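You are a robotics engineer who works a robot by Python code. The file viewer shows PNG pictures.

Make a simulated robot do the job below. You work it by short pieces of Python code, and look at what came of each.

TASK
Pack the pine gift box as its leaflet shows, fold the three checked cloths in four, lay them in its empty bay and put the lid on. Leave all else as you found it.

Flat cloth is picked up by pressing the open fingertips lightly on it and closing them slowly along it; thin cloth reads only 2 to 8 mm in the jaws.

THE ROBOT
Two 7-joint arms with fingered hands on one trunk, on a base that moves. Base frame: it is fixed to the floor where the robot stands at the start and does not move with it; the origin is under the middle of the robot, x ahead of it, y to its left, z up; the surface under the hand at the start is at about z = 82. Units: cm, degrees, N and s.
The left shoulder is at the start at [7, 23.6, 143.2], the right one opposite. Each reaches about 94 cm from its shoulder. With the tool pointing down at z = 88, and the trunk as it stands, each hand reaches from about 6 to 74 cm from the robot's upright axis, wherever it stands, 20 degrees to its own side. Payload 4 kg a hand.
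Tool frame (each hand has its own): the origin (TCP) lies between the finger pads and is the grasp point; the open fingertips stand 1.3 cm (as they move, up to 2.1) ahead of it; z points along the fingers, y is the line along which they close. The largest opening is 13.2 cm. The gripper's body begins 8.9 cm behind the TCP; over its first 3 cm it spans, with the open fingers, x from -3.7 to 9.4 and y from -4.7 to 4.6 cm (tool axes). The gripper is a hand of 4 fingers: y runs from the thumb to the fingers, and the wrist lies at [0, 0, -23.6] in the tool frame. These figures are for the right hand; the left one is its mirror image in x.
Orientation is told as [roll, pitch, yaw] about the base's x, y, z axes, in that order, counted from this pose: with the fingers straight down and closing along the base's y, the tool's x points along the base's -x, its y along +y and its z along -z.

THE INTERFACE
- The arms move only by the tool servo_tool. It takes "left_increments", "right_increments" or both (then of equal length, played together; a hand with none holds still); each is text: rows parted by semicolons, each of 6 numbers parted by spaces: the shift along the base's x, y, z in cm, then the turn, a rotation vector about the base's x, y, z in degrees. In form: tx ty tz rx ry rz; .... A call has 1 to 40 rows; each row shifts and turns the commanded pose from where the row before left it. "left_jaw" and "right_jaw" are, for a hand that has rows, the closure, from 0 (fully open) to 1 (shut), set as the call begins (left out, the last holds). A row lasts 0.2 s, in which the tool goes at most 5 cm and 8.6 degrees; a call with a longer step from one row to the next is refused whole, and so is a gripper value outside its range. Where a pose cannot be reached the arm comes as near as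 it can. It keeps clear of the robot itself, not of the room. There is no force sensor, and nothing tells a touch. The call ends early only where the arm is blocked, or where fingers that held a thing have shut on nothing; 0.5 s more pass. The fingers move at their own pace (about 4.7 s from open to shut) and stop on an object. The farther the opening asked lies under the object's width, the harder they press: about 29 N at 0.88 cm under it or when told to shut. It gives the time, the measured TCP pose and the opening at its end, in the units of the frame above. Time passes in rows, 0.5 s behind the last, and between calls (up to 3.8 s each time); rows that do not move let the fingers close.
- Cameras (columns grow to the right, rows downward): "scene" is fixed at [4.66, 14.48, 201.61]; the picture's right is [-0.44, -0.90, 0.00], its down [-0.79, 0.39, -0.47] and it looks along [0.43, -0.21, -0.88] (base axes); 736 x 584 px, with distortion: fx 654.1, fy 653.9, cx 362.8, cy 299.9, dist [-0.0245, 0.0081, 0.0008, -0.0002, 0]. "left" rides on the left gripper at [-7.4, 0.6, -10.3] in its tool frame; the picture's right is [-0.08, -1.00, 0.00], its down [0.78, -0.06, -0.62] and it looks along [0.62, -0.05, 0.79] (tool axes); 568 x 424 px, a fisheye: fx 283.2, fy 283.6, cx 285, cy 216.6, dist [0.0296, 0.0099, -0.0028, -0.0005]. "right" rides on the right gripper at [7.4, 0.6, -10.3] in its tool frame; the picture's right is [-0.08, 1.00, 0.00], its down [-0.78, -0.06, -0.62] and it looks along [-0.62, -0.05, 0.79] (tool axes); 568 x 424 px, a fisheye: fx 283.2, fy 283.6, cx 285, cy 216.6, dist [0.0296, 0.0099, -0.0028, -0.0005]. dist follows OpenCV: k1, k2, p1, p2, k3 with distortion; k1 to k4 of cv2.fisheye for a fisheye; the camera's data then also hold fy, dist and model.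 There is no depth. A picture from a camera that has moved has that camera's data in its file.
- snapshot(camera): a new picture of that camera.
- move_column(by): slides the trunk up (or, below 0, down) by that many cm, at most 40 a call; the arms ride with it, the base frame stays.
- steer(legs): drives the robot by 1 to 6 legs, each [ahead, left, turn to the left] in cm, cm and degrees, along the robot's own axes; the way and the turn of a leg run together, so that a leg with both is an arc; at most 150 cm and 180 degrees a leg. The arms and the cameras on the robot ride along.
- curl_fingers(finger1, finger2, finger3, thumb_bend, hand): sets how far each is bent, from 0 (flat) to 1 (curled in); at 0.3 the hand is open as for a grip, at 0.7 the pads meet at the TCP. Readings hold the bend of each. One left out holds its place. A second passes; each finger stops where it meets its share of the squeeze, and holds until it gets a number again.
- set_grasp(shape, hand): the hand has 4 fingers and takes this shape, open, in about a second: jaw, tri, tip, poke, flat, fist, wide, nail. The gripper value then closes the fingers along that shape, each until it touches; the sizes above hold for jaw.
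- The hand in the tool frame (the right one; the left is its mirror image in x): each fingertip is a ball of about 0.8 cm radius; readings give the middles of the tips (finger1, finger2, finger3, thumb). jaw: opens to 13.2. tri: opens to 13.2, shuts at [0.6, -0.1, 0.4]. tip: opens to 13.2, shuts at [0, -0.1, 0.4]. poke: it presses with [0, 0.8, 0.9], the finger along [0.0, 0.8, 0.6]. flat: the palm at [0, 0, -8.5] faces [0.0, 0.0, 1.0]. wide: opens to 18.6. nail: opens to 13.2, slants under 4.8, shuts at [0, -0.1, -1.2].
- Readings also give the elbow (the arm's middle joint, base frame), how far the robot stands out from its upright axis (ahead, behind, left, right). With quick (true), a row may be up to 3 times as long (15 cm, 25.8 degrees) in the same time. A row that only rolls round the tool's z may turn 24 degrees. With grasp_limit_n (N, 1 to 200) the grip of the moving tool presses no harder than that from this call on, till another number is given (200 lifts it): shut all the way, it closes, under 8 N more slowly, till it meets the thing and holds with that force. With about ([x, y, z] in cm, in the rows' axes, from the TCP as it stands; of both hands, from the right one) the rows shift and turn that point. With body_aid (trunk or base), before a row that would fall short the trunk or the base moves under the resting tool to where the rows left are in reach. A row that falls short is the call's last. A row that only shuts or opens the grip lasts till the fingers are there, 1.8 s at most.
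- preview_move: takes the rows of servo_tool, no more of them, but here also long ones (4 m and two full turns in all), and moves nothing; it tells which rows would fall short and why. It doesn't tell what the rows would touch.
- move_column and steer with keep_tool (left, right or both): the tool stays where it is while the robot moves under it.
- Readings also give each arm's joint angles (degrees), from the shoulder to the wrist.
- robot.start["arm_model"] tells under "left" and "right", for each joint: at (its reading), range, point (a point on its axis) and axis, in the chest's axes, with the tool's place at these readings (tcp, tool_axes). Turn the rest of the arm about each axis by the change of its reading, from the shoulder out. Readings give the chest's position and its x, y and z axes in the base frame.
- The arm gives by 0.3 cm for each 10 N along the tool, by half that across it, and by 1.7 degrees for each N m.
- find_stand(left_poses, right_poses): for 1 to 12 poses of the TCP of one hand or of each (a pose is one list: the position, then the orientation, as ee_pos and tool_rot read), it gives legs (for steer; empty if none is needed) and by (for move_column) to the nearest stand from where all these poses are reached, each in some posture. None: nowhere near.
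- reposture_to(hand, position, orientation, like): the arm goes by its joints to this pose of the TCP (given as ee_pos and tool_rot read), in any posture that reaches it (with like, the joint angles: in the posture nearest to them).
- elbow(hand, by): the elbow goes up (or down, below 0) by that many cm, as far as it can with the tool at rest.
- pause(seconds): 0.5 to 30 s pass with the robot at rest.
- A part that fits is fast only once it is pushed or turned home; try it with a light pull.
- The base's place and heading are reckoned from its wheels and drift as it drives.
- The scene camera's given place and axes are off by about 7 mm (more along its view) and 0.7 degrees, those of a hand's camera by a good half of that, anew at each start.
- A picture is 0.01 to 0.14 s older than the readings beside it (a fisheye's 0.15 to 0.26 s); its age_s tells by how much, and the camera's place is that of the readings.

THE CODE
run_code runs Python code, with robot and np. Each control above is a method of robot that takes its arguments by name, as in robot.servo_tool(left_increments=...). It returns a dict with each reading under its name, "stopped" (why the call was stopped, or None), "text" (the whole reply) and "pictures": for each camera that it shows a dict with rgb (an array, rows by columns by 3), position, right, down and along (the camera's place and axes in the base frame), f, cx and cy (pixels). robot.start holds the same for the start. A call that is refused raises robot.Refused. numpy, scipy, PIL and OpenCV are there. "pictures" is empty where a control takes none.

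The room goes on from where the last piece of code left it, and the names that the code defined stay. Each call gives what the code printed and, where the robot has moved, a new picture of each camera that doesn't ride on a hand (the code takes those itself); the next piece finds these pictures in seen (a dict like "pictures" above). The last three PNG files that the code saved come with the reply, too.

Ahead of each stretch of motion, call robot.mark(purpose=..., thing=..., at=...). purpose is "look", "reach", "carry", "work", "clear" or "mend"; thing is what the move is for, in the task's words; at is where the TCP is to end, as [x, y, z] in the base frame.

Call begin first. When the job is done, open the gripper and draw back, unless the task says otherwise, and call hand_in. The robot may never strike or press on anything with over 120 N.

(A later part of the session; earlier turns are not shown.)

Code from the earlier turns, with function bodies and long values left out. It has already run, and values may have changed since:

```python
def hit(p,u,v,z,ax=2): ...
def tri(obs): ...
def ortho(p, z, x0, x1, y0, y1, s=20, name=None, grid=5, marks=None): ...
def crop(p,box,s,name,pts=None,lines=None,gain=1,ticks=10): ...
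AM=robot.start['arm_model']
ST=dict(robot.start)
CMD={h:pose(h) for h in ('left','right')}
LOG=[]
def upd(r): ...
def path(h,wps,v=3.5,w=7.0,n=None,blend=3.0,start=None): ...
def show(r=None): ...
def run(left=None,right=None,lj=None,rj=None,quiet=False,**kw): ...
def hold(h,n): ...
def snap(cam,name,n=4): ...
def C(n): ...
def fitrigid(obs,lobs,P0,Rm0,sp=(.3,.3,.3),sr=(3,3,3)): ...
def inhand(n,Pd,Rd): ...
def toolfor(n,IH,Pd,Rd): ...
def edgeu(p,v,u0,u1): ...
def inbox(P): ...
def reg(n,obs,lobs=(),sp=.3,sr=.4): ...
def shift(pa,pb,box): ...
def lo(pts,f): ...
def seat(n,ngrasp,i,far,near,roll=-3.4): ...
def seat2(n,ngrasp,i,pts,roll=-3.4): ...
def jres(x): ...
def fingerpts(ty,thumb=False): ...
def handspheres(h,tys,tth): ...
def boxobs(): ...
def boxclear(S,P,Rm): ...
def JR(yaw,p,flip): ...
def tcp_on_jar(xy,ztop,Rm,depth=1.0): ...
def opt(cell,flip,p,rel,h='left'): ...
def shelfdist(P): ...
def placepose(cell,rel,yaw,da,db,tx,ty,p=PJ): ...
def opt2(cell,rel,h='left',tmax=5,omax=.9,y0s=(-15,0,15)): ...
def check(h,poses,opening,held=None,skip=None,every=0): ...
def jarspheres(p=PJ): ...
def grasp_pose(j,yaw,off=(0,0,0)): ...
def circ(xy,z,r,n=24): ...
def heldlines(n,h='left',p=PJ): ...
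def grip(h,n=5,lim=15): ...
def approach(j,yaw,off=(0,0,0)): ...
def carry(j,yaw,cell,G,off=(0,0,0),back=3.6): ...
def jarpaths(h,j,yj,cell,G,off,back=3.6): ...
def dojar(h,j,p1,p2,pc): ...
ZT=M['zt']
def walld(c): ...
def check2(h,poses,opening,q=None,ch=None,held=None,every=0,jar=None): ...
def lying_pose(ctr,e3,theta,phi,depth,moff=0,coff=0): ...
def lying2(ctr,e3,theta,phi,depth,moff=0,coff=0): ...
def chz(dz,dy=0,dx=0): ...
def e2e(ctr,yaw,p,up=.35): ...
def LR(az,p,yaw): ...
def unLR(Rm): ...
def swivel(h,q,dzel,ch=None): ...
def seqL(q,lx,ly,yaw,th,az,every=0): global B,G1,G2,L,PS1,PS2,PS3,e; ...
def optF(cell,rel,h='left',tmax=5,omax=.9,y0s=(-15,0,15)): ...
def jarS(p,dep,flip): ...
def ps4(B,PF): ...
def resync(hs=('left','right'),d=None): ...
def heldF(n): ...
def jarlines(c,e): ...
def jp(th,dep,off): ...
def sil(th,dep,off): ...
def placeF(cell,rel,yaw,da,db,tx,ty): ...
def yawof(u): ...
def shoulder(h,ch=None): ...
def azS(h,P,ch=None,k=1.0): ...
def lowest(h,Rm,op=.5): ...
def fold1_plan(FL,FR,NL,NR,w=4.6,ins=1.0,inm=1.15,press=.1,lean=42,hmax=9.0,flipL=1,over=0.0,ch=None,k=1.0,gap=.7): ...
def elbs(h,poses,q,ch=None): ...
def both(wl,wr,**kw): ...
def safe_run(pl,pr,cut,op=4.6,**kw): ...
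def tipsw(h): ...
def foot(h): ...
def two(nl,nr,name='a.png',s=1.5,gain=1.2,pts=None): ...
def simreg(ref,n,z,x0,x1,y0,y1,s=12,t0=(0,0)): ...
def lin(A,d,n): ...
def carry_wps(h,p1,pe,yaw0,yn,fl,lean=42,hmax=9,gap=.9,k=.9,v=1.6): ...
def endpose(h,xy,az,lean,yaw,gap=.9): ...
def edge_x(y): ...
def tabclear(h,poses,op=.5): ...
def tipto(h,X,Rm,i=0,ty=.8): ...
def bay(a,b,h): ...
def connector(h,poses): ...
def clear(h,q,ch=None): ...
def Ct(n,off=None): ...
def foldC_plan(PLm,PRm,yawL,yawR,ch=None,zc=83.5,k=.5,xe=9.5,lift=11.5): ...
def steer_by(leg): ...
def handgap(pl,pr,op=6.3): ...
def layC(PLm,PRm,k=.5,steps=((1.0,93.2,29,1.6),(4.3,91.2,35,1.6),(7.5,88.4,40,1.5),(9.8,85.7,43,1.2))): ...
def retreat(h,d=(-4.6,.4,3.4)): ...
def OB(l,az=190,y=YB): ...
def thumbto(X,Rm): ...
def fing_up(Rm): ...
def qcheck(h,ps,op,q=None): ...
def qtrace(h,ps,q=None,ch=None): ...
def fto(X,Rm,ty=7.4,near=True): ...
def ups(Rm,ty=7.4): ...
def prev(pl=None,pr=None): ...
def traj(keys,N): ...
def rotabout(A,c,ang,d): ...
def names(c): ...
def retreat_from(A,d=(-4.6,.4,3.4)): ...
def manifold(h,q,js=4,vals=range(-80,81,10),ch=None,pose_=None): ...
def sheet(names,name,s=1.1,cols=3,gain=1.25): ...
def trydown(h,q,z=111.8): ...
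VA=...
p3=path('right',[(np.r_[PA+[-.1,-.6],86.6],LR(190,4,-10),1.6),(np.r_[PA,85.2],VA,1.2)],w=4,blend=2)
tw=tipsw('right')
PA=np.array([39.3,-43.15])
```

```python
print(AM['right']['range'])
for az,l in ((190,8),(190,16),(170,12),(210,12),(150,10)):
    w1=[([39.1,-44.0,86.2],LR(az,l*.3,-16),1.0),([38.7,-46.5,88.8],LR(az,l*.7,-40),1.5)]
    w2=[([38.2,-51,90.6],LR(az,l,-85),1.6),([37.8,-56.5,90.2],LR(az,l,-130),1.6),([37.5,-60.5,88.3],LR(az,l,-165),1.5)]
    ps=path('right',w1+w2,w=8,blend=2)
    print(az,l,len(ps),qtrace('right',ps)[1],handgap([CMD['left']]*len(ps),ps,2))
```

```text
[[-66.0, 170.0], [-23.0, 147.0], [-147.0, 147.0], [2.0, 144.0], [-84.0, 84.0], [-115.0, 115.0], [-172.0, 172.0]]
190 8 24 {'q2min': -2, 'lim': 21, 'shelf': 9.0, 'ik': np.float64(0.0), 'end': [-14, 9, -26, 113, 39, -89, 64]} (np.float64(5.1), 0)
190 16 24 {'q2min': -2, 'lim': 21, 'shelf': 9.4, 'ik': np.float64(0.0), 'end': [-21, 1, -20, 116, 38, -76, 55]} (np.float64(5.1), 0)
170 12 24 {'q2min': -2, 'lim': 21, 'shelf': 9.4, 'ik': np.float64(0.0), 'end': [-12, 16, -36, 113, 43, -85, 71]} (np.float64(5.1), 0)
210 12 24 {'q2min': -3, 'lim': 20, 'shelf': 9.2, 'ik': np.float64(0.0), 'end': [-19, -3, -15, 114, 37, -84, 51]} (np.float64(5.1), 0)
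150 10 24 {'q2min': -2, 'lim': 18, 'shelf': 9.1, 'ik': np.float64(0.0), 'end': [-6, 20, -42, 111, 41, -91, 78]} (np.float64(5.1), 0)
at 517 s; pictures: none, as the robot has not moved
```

```python
az,l=175,10
w1=[([39.1,-44.0,86.2],LR(az,l*.3,-16),1.0),([38.7,-46.3,88.6],LR(az,l*.7,-38),1.5)]
ps=path('right',w1,w=8,blend=2)
robot.mark(purpose='work',thing='red checked cloth: open the uneven fold',at=[37.5,-60.5,88.3])
run(right=ps)
r=snap('right','r86'); l_=snap('left','l86')
crop(C('r86'),(130,90,430,400),3,'a.png',ticks=20,gain=1.3); crop(C('l86'),(0,80,200,260),4.5,'b.png',ticks=20,gain=1.3)
```

```text
left [ 37.94 -26.79  91.79] [-3.0, 11.7, 175.2] open 3.65 err [-0.06  0.21 -0.21] 0.5 q [-12.6, 19.1, -31.5, 120.1, 39.1, -90.7, -97.8] elb [2.3, -11.69, 111.9]
right [ 38.67 -46.14  88.66] [3.6, -5.7, -38.4] open 1.34 err [-0.03  0.16  0.06] 0.4 q [-0.4, 6.1, -40.1, 102.5, -9.4, -93.5, -1.8] elb [9.39, -70.31, 110.29]
t 519.4 base [0.2, -44.43, 0.2] chest [0.35, -45.03, 145.02] stopped None
at 520 s; pictures: scene, a.png, b.png
```

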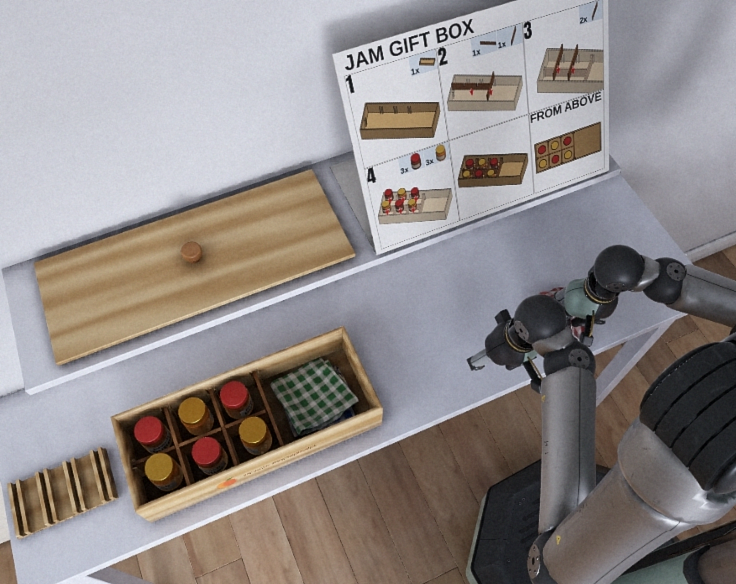

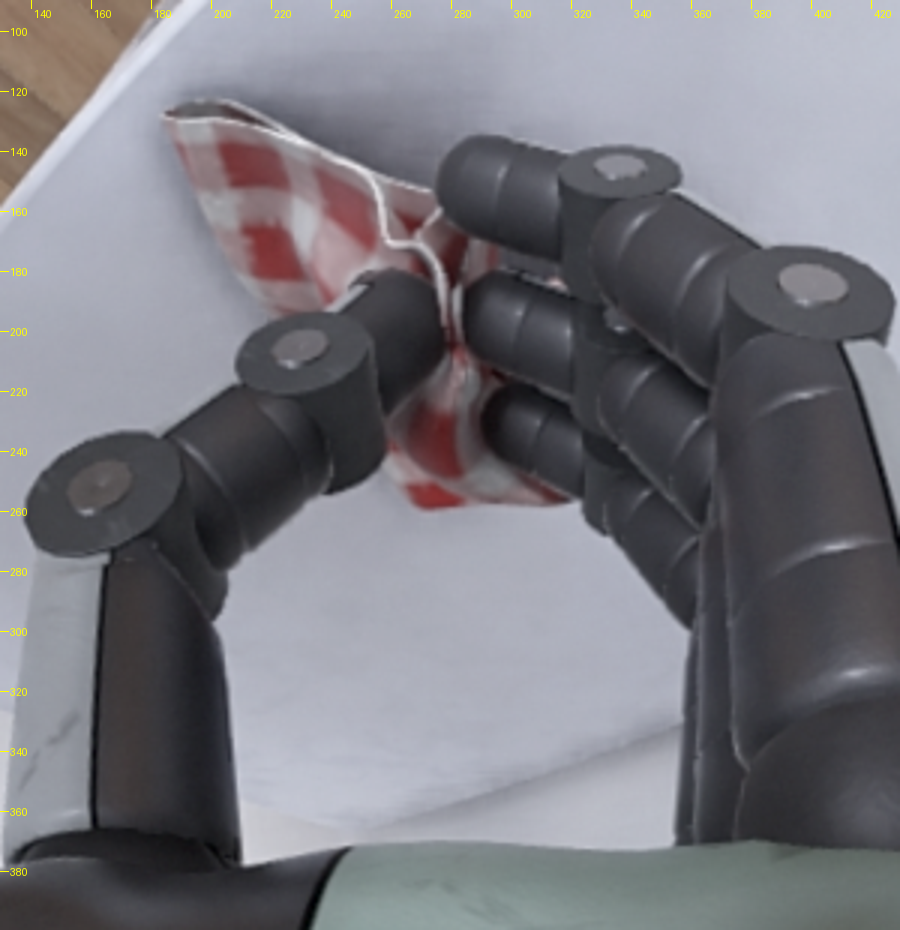

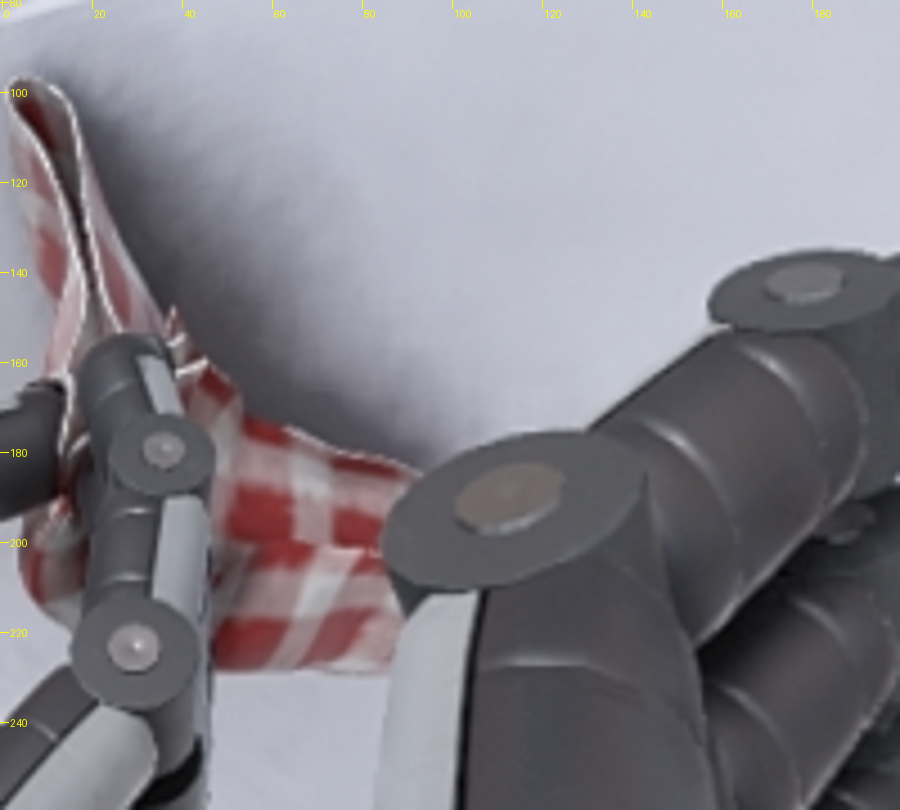

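```python
r=snap('right','r86',8); l_=snap('left','l86',8)
crop(C('r86'),(220,120,340,240),8,'a.png',ticks=20,gain=1.5); crop(C('l86'),(0,90,130,240),7,'b.png',ticks=20,gain=1.5)
two('l86','r86','c.png'); print(tipsw('right').round(2), ST['right_fingertips'])
```

```text
[[ 37.45 -44.18  88.03]
 [ 39.24 -45.56  88.32]
 [ 41.12 -46.72  88.44]
 [ 38.09 -46.99  88.32]] [[2.23, 0.75, 0.46], [-0.05, 0.78, 0.4], [-2.25, 1.04, 0.51], [-0.04, -1.04, 0.28]]
at 520 s; pictures: a.png, b.png, c.png
```

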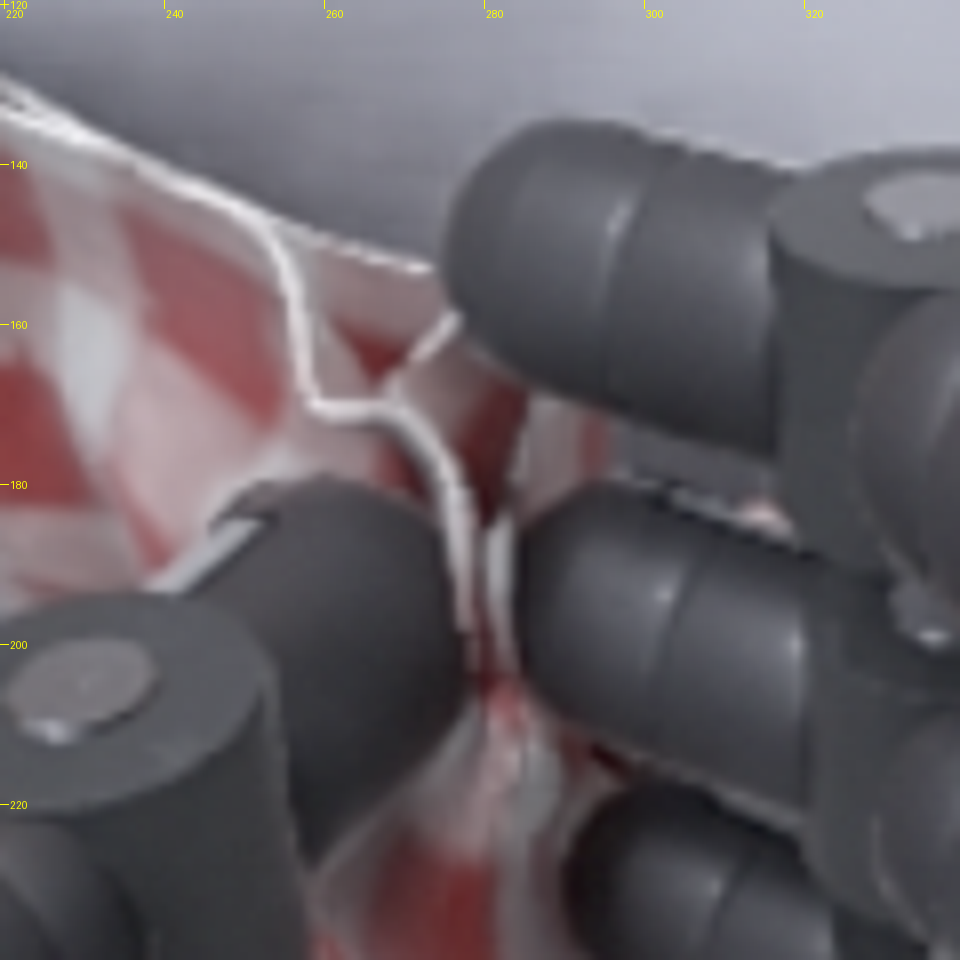

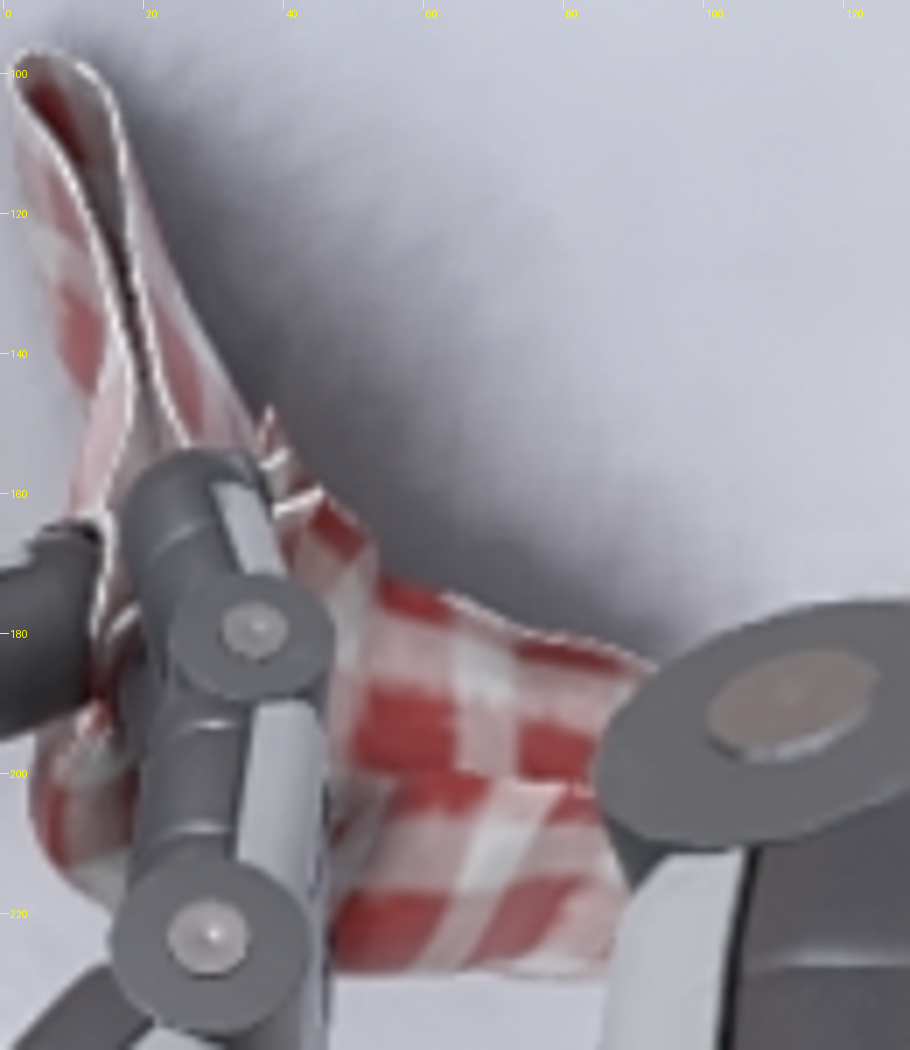

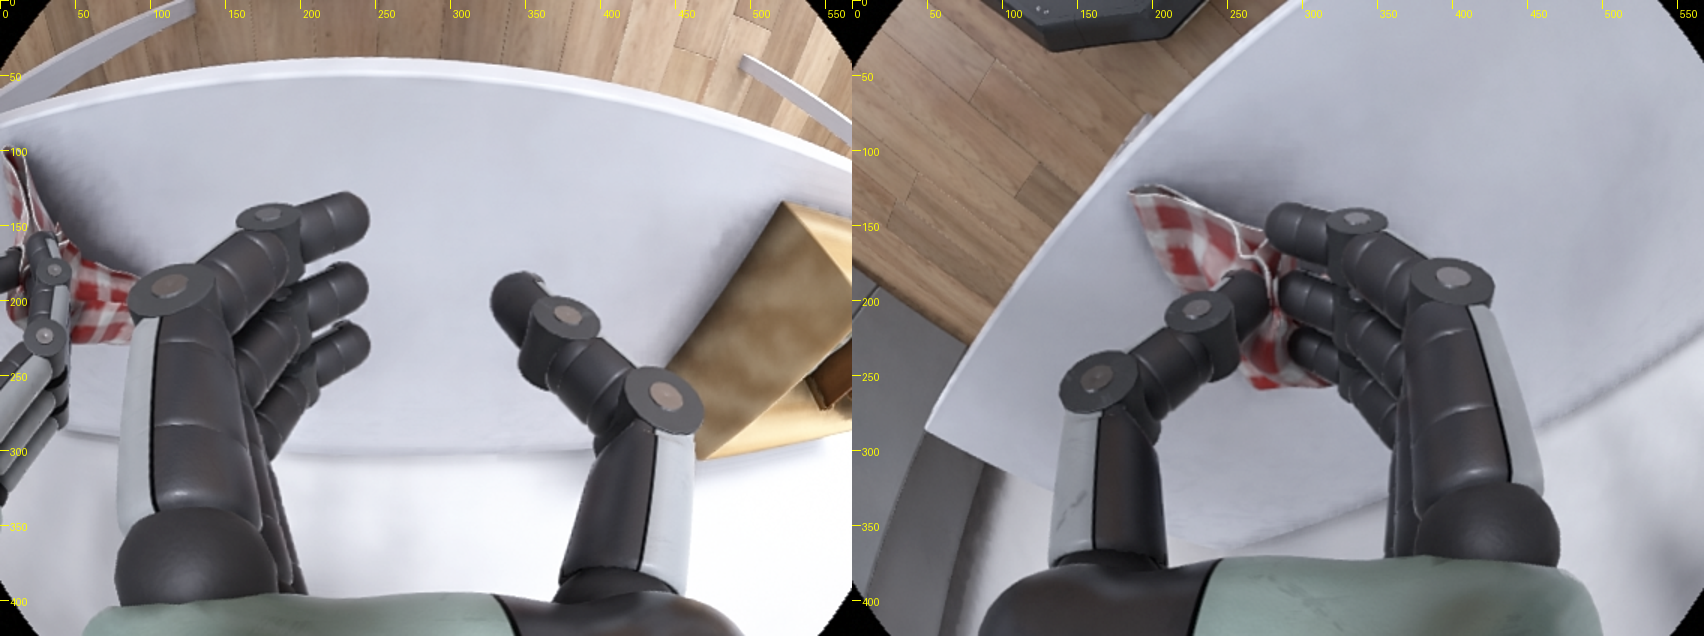

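```python
print('loop',tri([(C('r86'),186,127),(C('l86'),3,98)]))
for u,v in ((47,228),(70,228),(85,228),(93,186),(62,175)): print(hit(C('l86'),u,v,ZT+.6).round(1))
for u,v in ((268,259),(290,258),(318,257),(215,192)): print('r',hit(C('r86'),u,v,ZT+.6).round(1))
ortho(C('l86'),ZT+.6,32,54,-58,-32,s=30,name='a.png',grid=2); ortho(C('r86'),ZT+.6,32,54,-58,-32,s=30,name='b.png',grid=2)
print([k for k in ST.keys()]); print(ST.get('right_finger bends'), [ (k,ST[k]) for k in ST if 'bend' in k or 'curl' in k])
print(LOG[-1])
```

```text
loop (array([ 33.9 , -48.8 ,  83.38]), [0.03, 0.03])
[ 51.1 -56.2  82.9]
[ 51.1 -52.1  82.9]
[ 51.2 -49.8  82.9]
[ 44.7 -44.8  82.9]
[ 43.  -47.7  82.9]
r [ 46.6 -54.7  82.9]
r [ 47.9 -53.2  82.9]
r [ 49.7 -51.4  82.9]
r [ 38.4 -51.8  82.9]
['stopped', 'text', 'clock', 'left_ee_pos', 'left_tool_rot', 'left_opening', 'left_shape', 'left_bend', 'left_fingertips', 'left_joint angles', 'left_elbow', 'right_ee_pos', 'right_tool_rot', 'right_opening', 'right_shape', 'right_bend', 'right_fingertips', 'right_joint angles', 'right_elbow', 'trunk travel left (down, up)', 'robot x, y, heading', 'stands out', 'chest position', 'chest axes', 'pictures', 'arm_model', "left joints allow a turn about the tool's z of", 'stopped in row 1 (left hand)', "right joints allow a turn about the tool's z of", 'stopped in row 6 (right hand)', 'left hand out of reach, approached as far as the arm can']
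None [('left_bend', [0.59, 0.59, 0.59, 0.59]), ('right_bend', [0.71, 0.7, 0.69, 0.69])]
clock: 519.4
left_ee_pos: [37.94, -26.79, 91.79]
left_tool_rot: [-3.0, 11.7, 175.2]
left_opening: 3.65
left_shape: jaw
left_bend: [0.59, 0.59, 0.59, 0.59]
left_fingertips: [[-2.29, 2.76, 0.47], [-0.02, 2.71, 0.36], [2.29, 2.61, 0.46], [0.03, -2.87, 0.45]]
left_joint angles: [-12.6, 19.1, -31.5, 120.1, 39.1, -90.7, -97.8]
left_elbow: [2.3, -11.69, 111.9]
right_ee_pos: [38.67, -46.14, 88.66]
right_tool_rot: [3.6, -5.7, -38.4]
right_opening: 1.34
right_shape: fingers
right_bend: [0.71, 0.7, 0.69, 0.69]
right_fingertips: [[2.23, 0.75, 0.46], [-0.05, 0.78, 0.4], [-2.25, 1.04, 0.51], [-0.04, -1.04, 0.28]]
right_joint angles: [-0.4, 6.1, -40.1, 102.5, -9.4, -93.5, -1.8]
right_elbow: [9.39, -70.31, 110.29]
right joints allow a turn about the tool's z of: [240.0, -220.0]
trunk travel left (down, up): [-93.0, 1.0]
robot x, y, heading: [0.2, -44.43, 0.2]
stands out: [44.0, 29.0, 41.0, 32.0]
chest position: [0.35, -45.03, 145.02]
chest axes: [[1.0, 0.0038, -0.0016], [-0.0038, 1.0, -0.0005], [0.0016, 0.0005, 1.0]]
at 520 s; pictures: a.png, b.png
```

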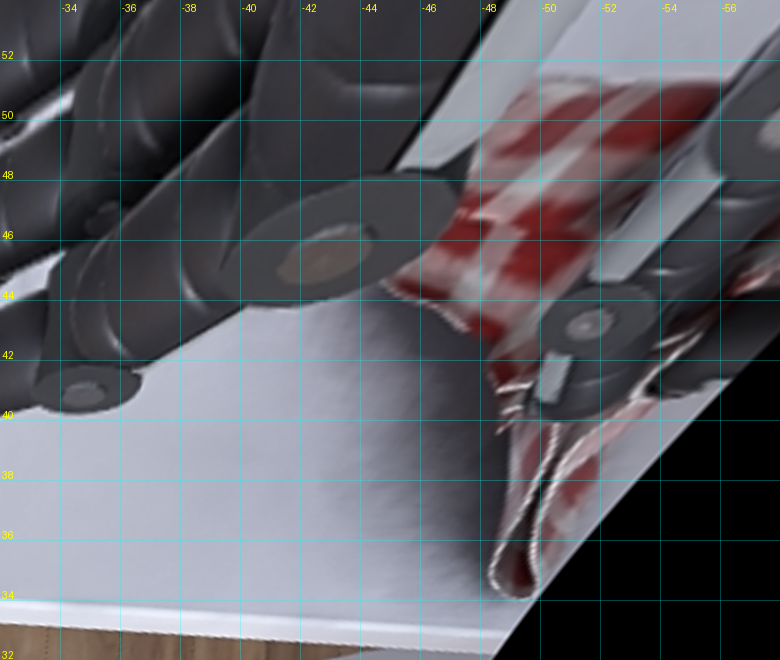

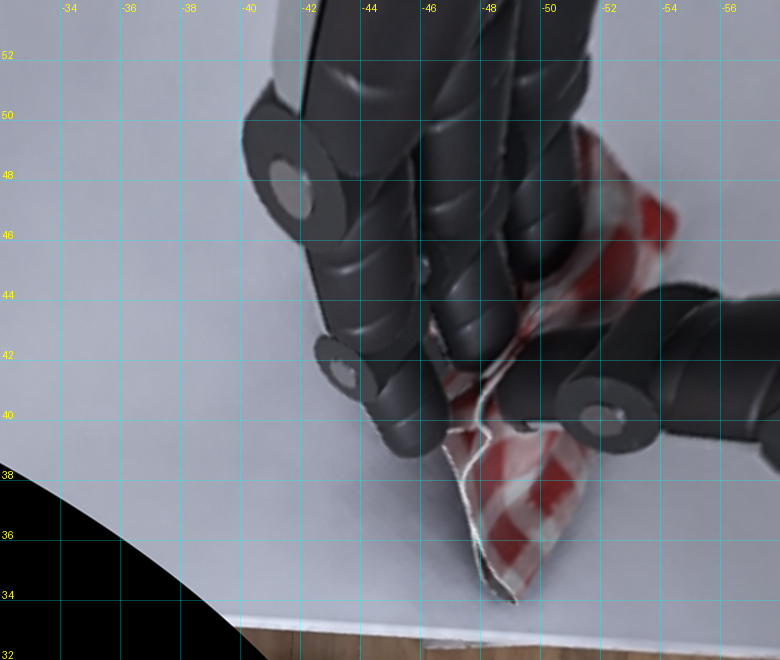

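```python
PA2=np.array([39.3,-42.9])
ps=path('right',[([39.2,-44.0,86.2],LR(175,3,-14),1.5),([39.3,-43.0,84.5],LR(175,0,-7),1.0),(np.r_[PA2,83.6],LR(175,0,-7),.7)],w=8,blend=2)
print(len(ps),qtrace('right',ps)[1])
robot.mark(purpose='mend',thing='red checked cloth: two layers came, set it down',at=[39.3,-42.9,83.6])
run(right=ps,quiet=True)
run(right=hold('right',7),rj=.69,quiet=True)
ps=path('right',[(np.r_[PA2+[.2,0],85.6],LR(175,0,-3),1.0)],blend=2)
run(right=ps)
r=snap('right','r87'); l_=snap('left','l87'); tw=tipsw('right')
ortho(C('r87'),ZT+.4,33,47,-52,-36,s=55,name='a.png',grid=1,marks=list(tw))
crop(C('l87'),(0,80,200,260),4.5,'b.png',ticks=20,gain=1.3); crop(C('r87'),(90,90,430,340),3.2,'c.png',ticks=20,gain=1.3)
```

```text
9 {'q2min': -3, 'lim': 20, 'shelf': 8.9, 'ik': np.float64(0.0), 'end': [4, -2, -34, 85, -24, -89, -25]}
left [ 37.94 -26.76  91.78] [-3.0, 11.7, 175.2] open 3.65 err [-0.06  0.24 -0.22] 0.5 q [-12.6, 19.1, -31.5, 120.1, 39.1, -90.7, -97.8] elb [2.3, -11.69, 111.9]
right [ 39.49 -42.67  85.59] [0.0, 0.0, -3.3] open 4.07 err [-0.01  0.23 -0.01] 0.3 q [3.0, -3.5, -32.6, 88.4, -25.8, -93.0, -27.9] elb [11.7, -64.79, 110.69]
t 525.1 base [0.2, -44.43, 0.2] chest [0.37, -45.0, 145.02] stopped None
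at 525 s; pictures: scene, a.png, b.png, c.png
```

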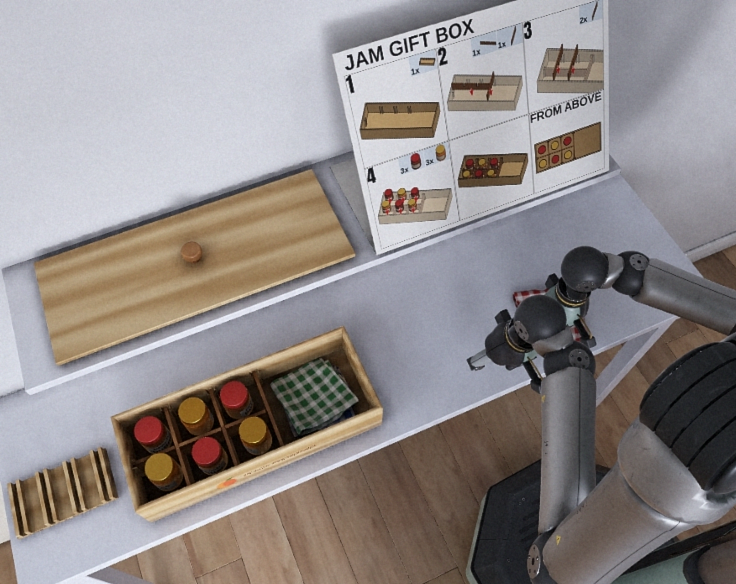

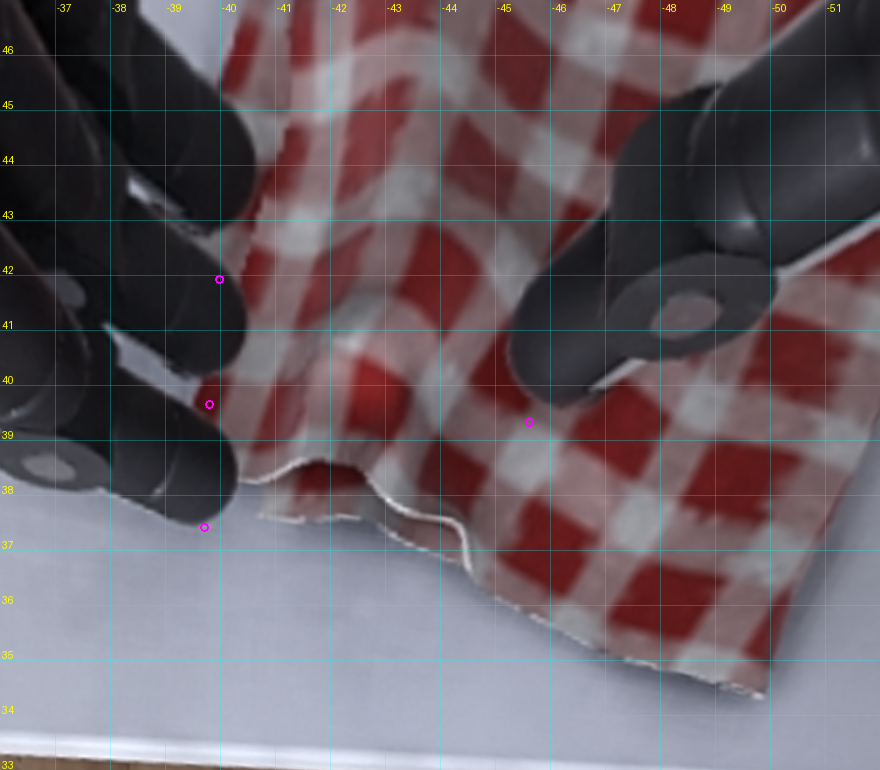

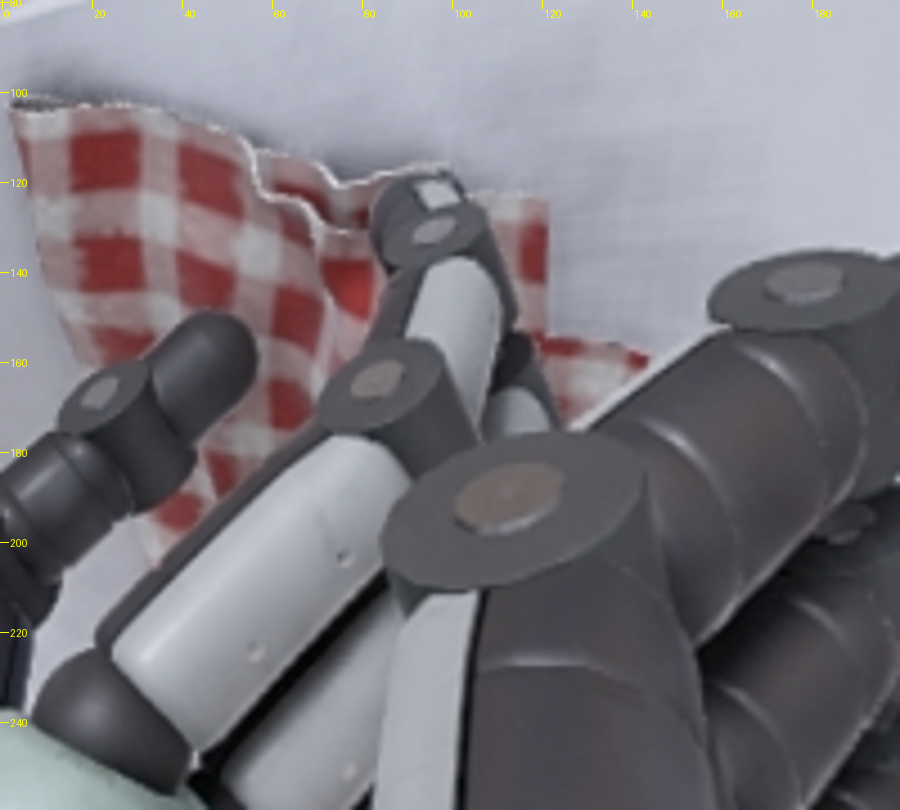

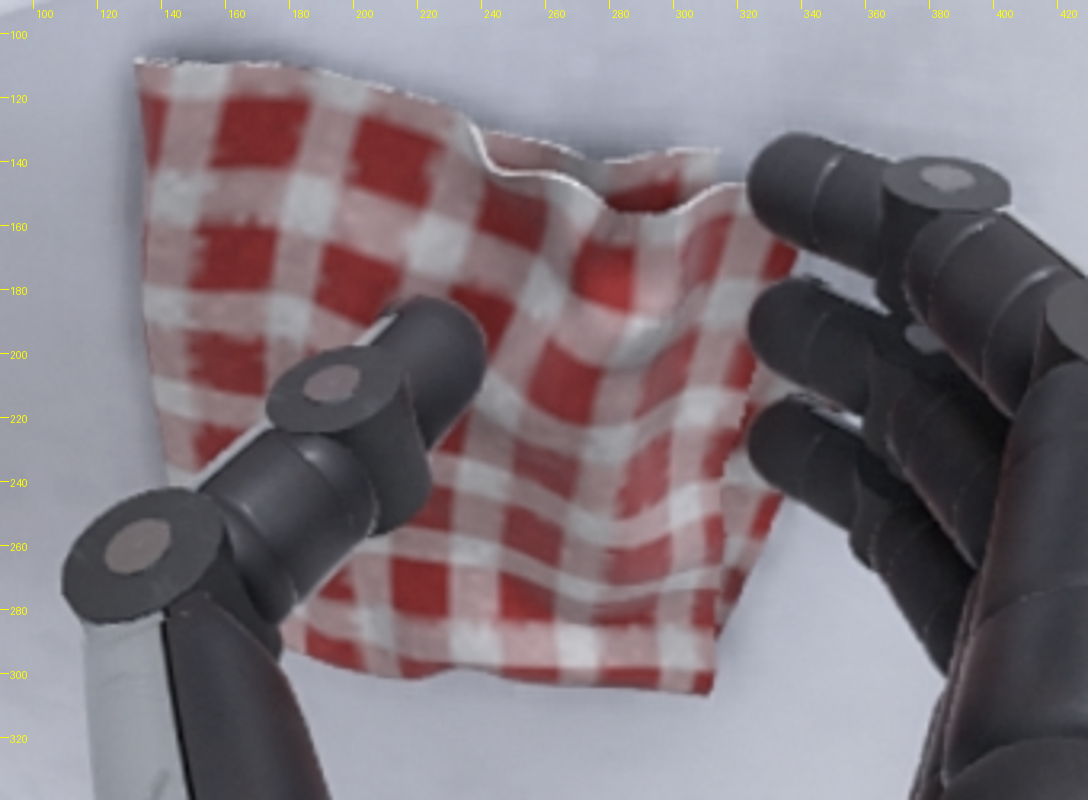

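```python
l_=snap('left','l87',8); r=snap('right','r87',8)
ortho(C('l87'),ZT+.25,35,47,-46,-34,s=70,name='a.png',grid=1)
ortho(C('r87'),ZT+.25,35,47,-46,-34,s=70,name='b.png',grid=1)
s=snap('scene','s87'); ortho(s,ZT+.4,30,56,-60,-32,s=26,name='c.png')
```

```text
at 525 s; pictures: a.png, b.png, c.png
```

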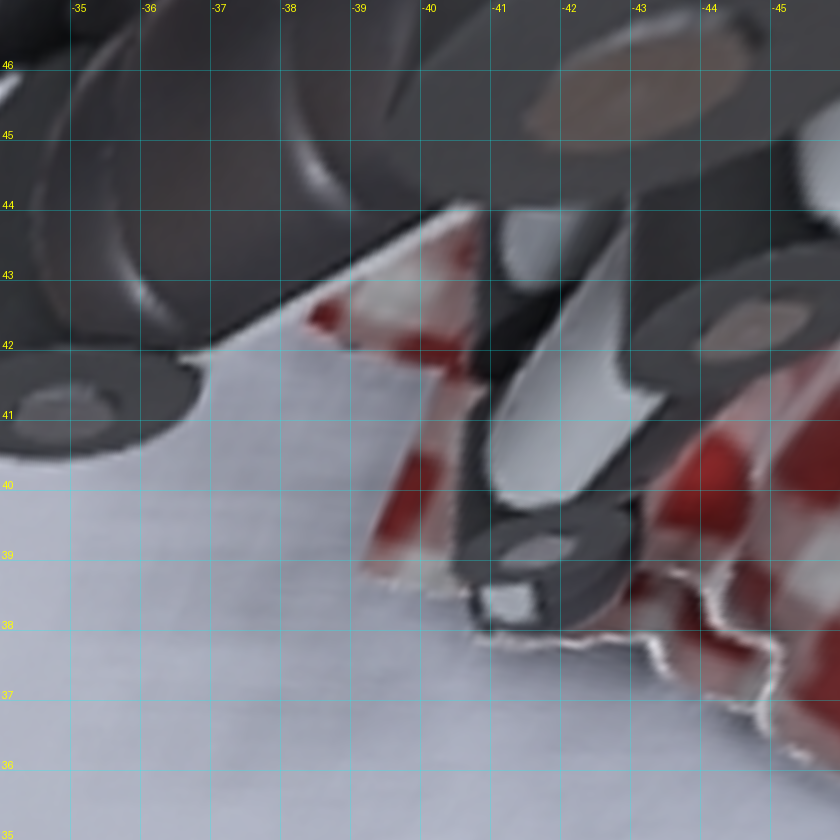

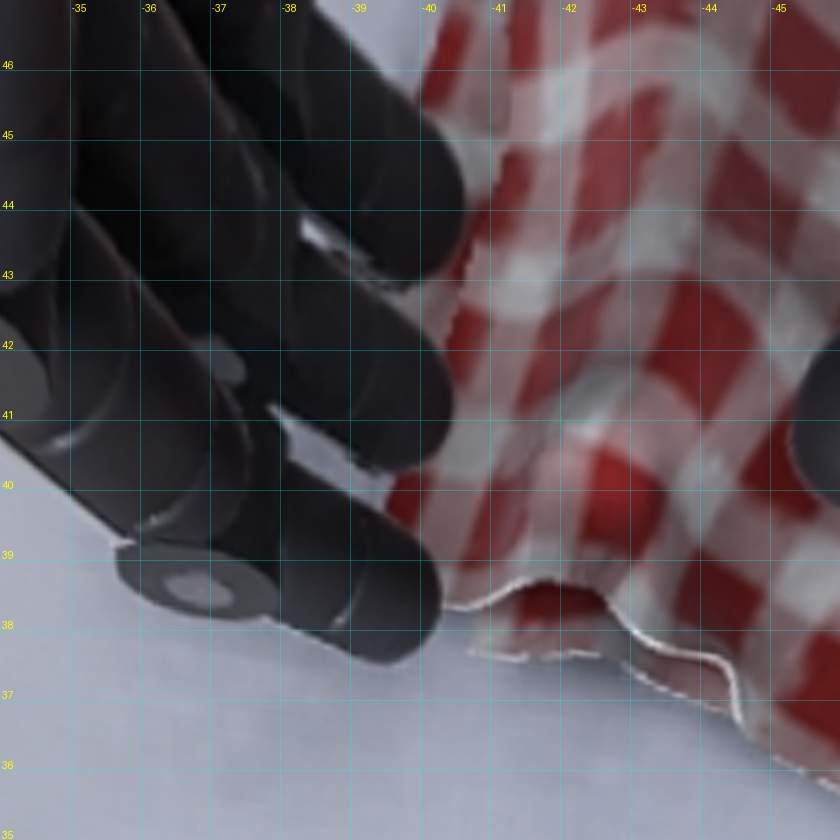

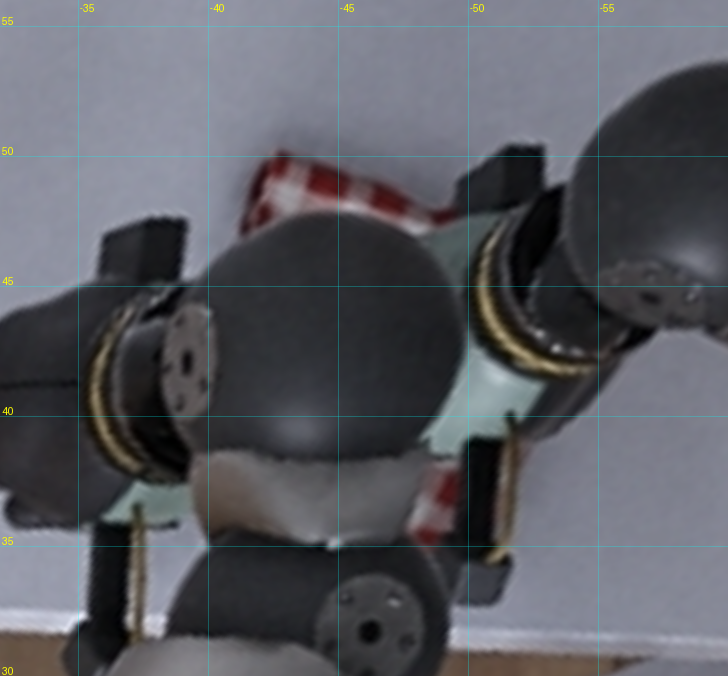

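```python
Nn=np.array([38.95,-40.05]); e1=np.array([np.cos(np.radians(-18.5)),np.sin(np.radians(-18.5))]); Ff=Nn+4.2*e1
for l in (0,5,8,12):
    VA=LR(251.5,l,71.5); Pt=np.r_[Ff,83.1]-VA@[0,-1.0,.35]-[0,.24,0]
    ps=path('right',[(Pt+[0,0,2.2],VA,1.5)],w=8,blend=2)
    print(l,Pt.round(2),len(ps),qtrace('right',ps+[(Pt,VA)])[1],handgap([CMD['left']]*len(ps),ps,4))
```

```text
0 [ 41.98 -41.31  83.45] 12 {'q2min': -7, 'lim': 16, 'shelf': 5.9, 'ik': np.float64(0.0), 'end': [15, -5, -33, 72, -56, -85, -72]} (np.float64(3.6), 8)
5 [ 41.97 -41.33  83.45] 12 {'q2min': -5, 'lim': 18, 'shelf': 6.2, 'ik': np.float64(0.0), 'end': [13, -2, -33, 76, -56, -79, -72]} (np.float64(4.1), 6)
8 [ 41.97 -41.35  83.45] 12 {'q2min': -4, 'lim': 19, 'shelf': 6.4, 'ik': np.float64(0.0), 'end': [12, 0, -33, 78, -56, -76, -72]} (np.float64(4.4), 5)
12 [ 41.96 -41.37  83.44] 12 {'q2min': -4, 'lim': 19, 'shelf': 6.6, 'ik': np.float64(0.0), 'end': [11, 3, -34, 80, -56, -71, -72]} (np.float64(4.6), 5)
at 525 s; pictures: none, as the robot has not moved
```

```python
VA=LR(251.5,6,71.5); Pt=np.r_[Ff,83.1]-VA@[0,-1.0,.35]-[0,.24,0]
ps=path('right',[(Pt+[0,0,2.7],VA,1.5)],w=8,blend=2); print(prev(pr=ps))
robot.mark(purpose='mend',thing='red checked cloth: pinch its top corner alone',at=[float(v) for v in Pt])
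run(right=ps,quiet=True)
assert ST['right_elbow'][2]<114 and ST['left_elbow'][2]<114
upd(robot.curl_fingers(finger1=.14,finger3=.14,finger2=.56,thumb_bend=.69,hand='right')); show()
print(ST['right_fingertips'],ST['right_bend']); tw=tipsw('right'); print(tw.round(2))
r=snap('right','r88'); l_=snap('left','l88')
ortho(C('r88'),ZT+.25,35,47,-46,-34,s=70,name='a.png',grid=1,marks=list(tw)); ortho(C('l88'),ZT+.25,35,47,-46,-34,s=70,name='b.png',grid=1,marks=list(tw)); two('l88','r88','c.png')
```

```text
every row is in reach
left [ 37.94 -26.76  91.78] [-3.0, 11.7, 175.2] open 3.65 err [-0.06  0.24 -0.22] 0.5 q [-12.6, 19.1, -31.5, 120.1, 39.1, -90.7, -97.8] elb [2.3, -11.69, 111.9]
right [ 41.95 -41.18  86.19] [0.2, -6.0, 71.2] open 6.09 err [-0.02  0.16  0.04] 0.3 q [9.5, -5.5, -25.5, 81.5, -62.6, -85.9, -72.3] elb [15.68, -63.9, 111.49]
t 529.1 base [0.2, -44.43, 0.2] chest [0.39, -44.99, 145.01] stopped None
[[2.28, 6.13, 0.48], [0.05, 3.09, 0.44], [-2.28, 6.06, 0.38], [0.0, -1.22, 0.27]] [0.38, 0.56, 0.39, 0.69]
[[ 35.43 -41.31  85.5 ]
 [ 39.02 -40.19  85.76]
 [ 36.95 -37.04  86.07]
 [ 43.11 -41.55  85.92]]
at 529 s; pictures: scene, a.png, b.png, c.png
```

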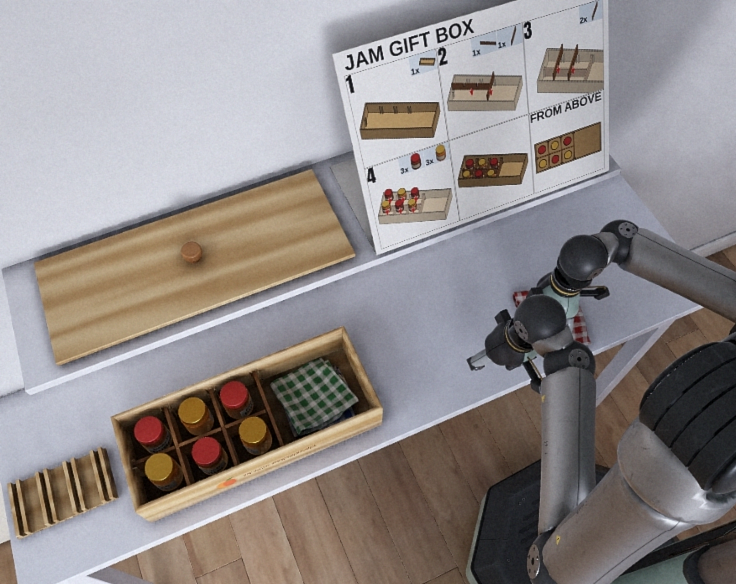

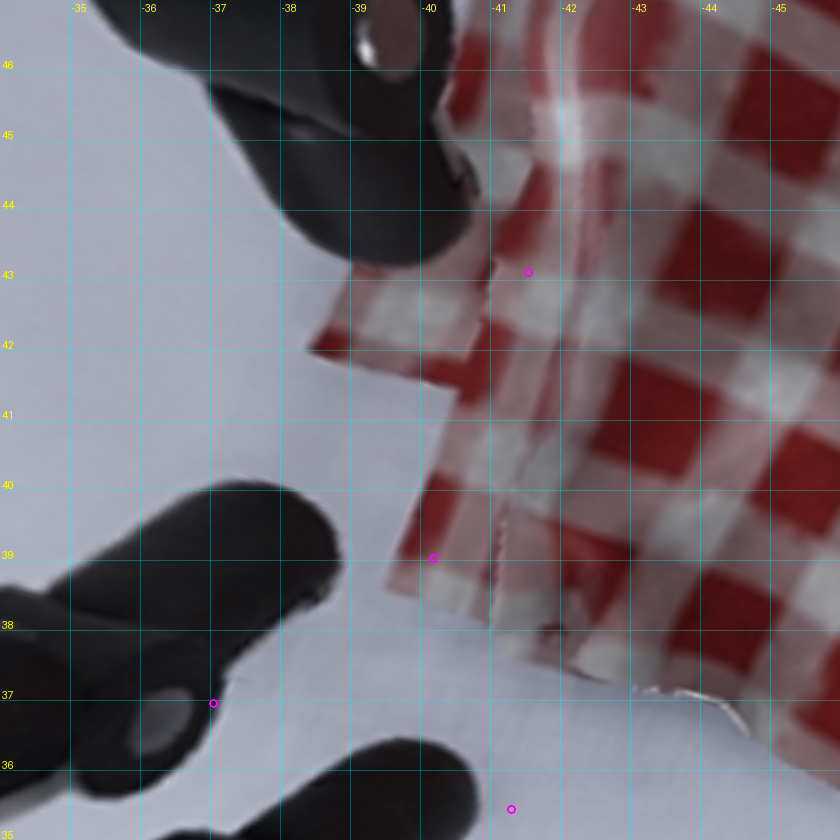

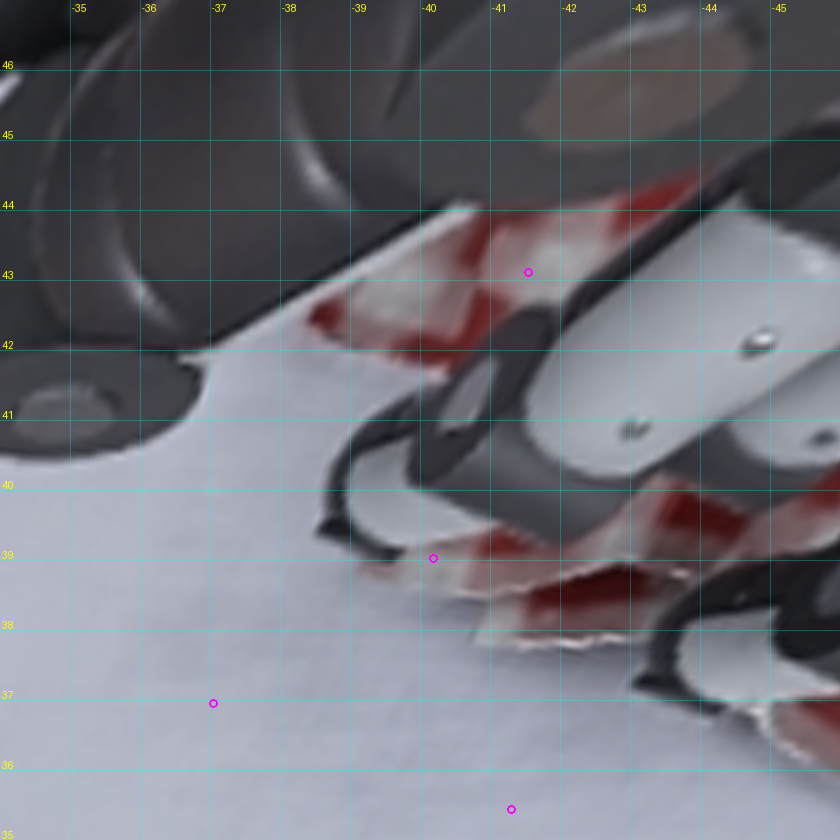

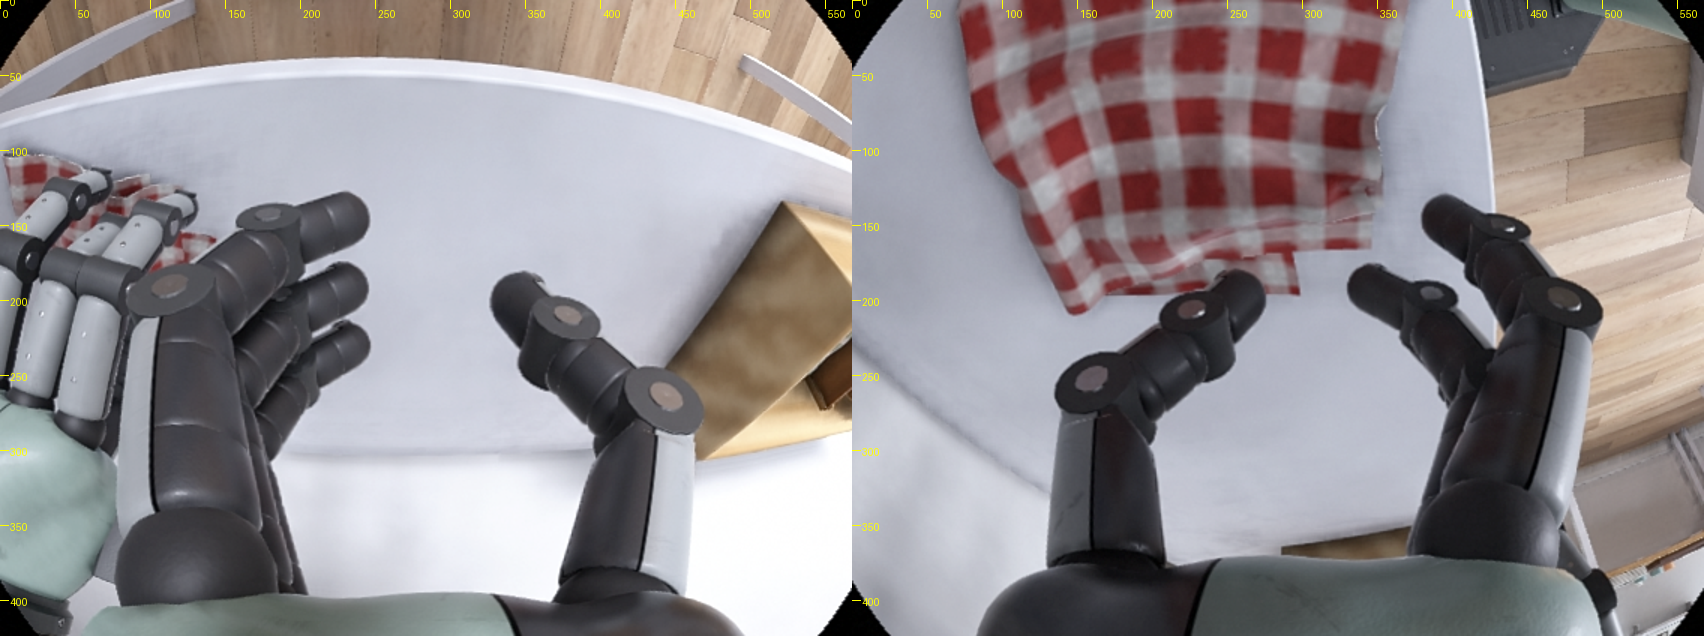

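```python
Pt=Pt+[-.1,-.3,0]
run(right=path('right',[(Pt+[0,0,1.1],VA,.45)],blend=2))
print(ST['right_fingertips'],ST['right_bend']); print(tipsw('right').round(2))
```

```text
left [ 37.94 -26.77  91.78] [-3.0, 11.7, 175.2] open 3.65 err [-0.06  0.23 -0.22] 0.5 q [-12.6, 19.1, -31.5, 120.1, 39.1, -90.7, -97.8] elb [2.3, -11.69, 111.9]
right [ 41.83 -41.44  84.59] [0.2, -6.0, 71.2] open 8.14 err [-0.04  0.2   0.04] 0.3 q [10.8, -2.6, -29.5, 79.5, -59.5, -81.7, -71.9] elb [16.38, -65.49, 111.58]
t 530.8 base [0.2, -44.43, 0.2] chest [0.39, -44.99, 145.01] stopped None
[[2.27, 8.21, -0.05], [0.05, 3.09, 0.44], [-2.3, 7.87, 0.06], [-0.04, -1.16, 0.36]] [0.23, 0.56, 0.26, 0.69]
[[ 33.33 -40.94  84.43]
 [ 38.9  -40.45  84.16]
 [ 35.12 -36.74  84.8 ]
 [ 42.95 -41.74  84.23]]
at 531 s; pictures: scene
```

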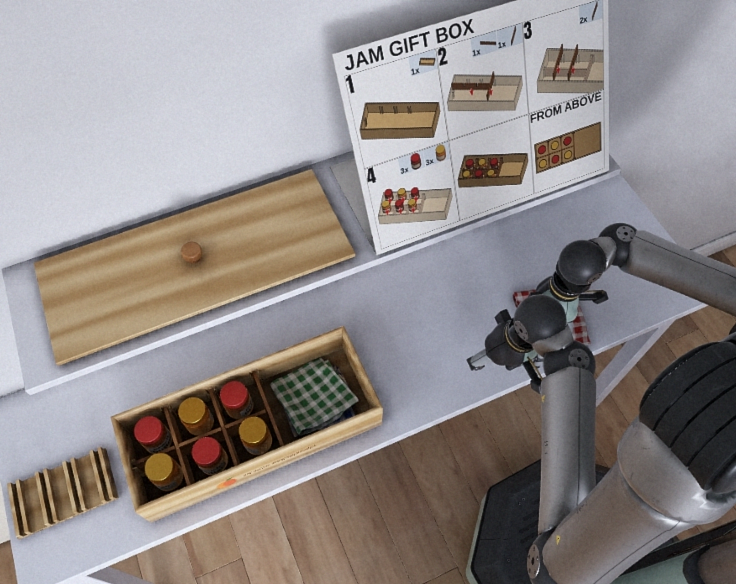

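```python
run(right=path('right',[(Pt+[0,0,.03],VA,.4)],blend=2)); print(ST['right_fingertips'],ST['right_bend']); print(tipsw('right').round(2))
r=snap('right','r89'); crop(C('r89'),(200,100,420,260),4.5,'a.png',ticks=20,gain=1.4)
robot.mark(purpose='work',thing='red checked cloth: pinch its top corner',at=[float(v) for v in Pt])
upd(robot.curl_fingers(finger2=.76,hand='right')); print(ST['right_fingertips'],ST['right_bend'])
r=snap('right','r90'); crop(C('r90'),(200,100,420,260),4.5,'b.png',ticks=20,gain=1.4)
l_=snap('left','l90'); crop(C('l90'),(0,80,200,260),4.5,'c.png',ticks=20,gain=1.3)
```

```text
left [ 37.92 -26.78  91.78] [-3.0, 11.7, 175.2] open 3.65 err [-0.08  0.22 -0.22] 0.5 q [-12.6, 19.1, -31.5, 120.1, 39.1, -90.7, -97.8] elb [2.3, -11.69, 111.9]
right [ 41.85 -41.41  83.75] [0.1, -6.0, 71.3] open 8.91 err [-0.02  0.23  0.27] 0.2 q [11.8, -1.3, -32.1, 78.3, -57.4, -79.3, -71.8] elb [16.91, -66.19, 111.6]
t 532.1 base [0.21, -44.43, 0.2] chest [0.35, -45.02, 145.02] stopped None
[[2.29, 9.11, -0.28], [0.05, 3.09, 0.44], [-2.25, 8.86, -0.29], [-0.04, -1.16, 0.36]] [0.14, 0.56, 0.16, 0.69]
[[ 32.48 -40.68  83.8 ]
 [ 38.92 -40.42  83.31]
 [ 34.17 -36.48  84.29]
 [ 42.97 -41.71  83.39]]
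[[2.28, 9.03, -0.29], [0.04, 0.8, 0.09], [-2.27, 9.03, -0.29], [-0.04, -1.16, 0.36]] [0.14, 0.71, 0.15, 0.69]
at 533 s; pictures: scene, a.png, b.png, c.png
```

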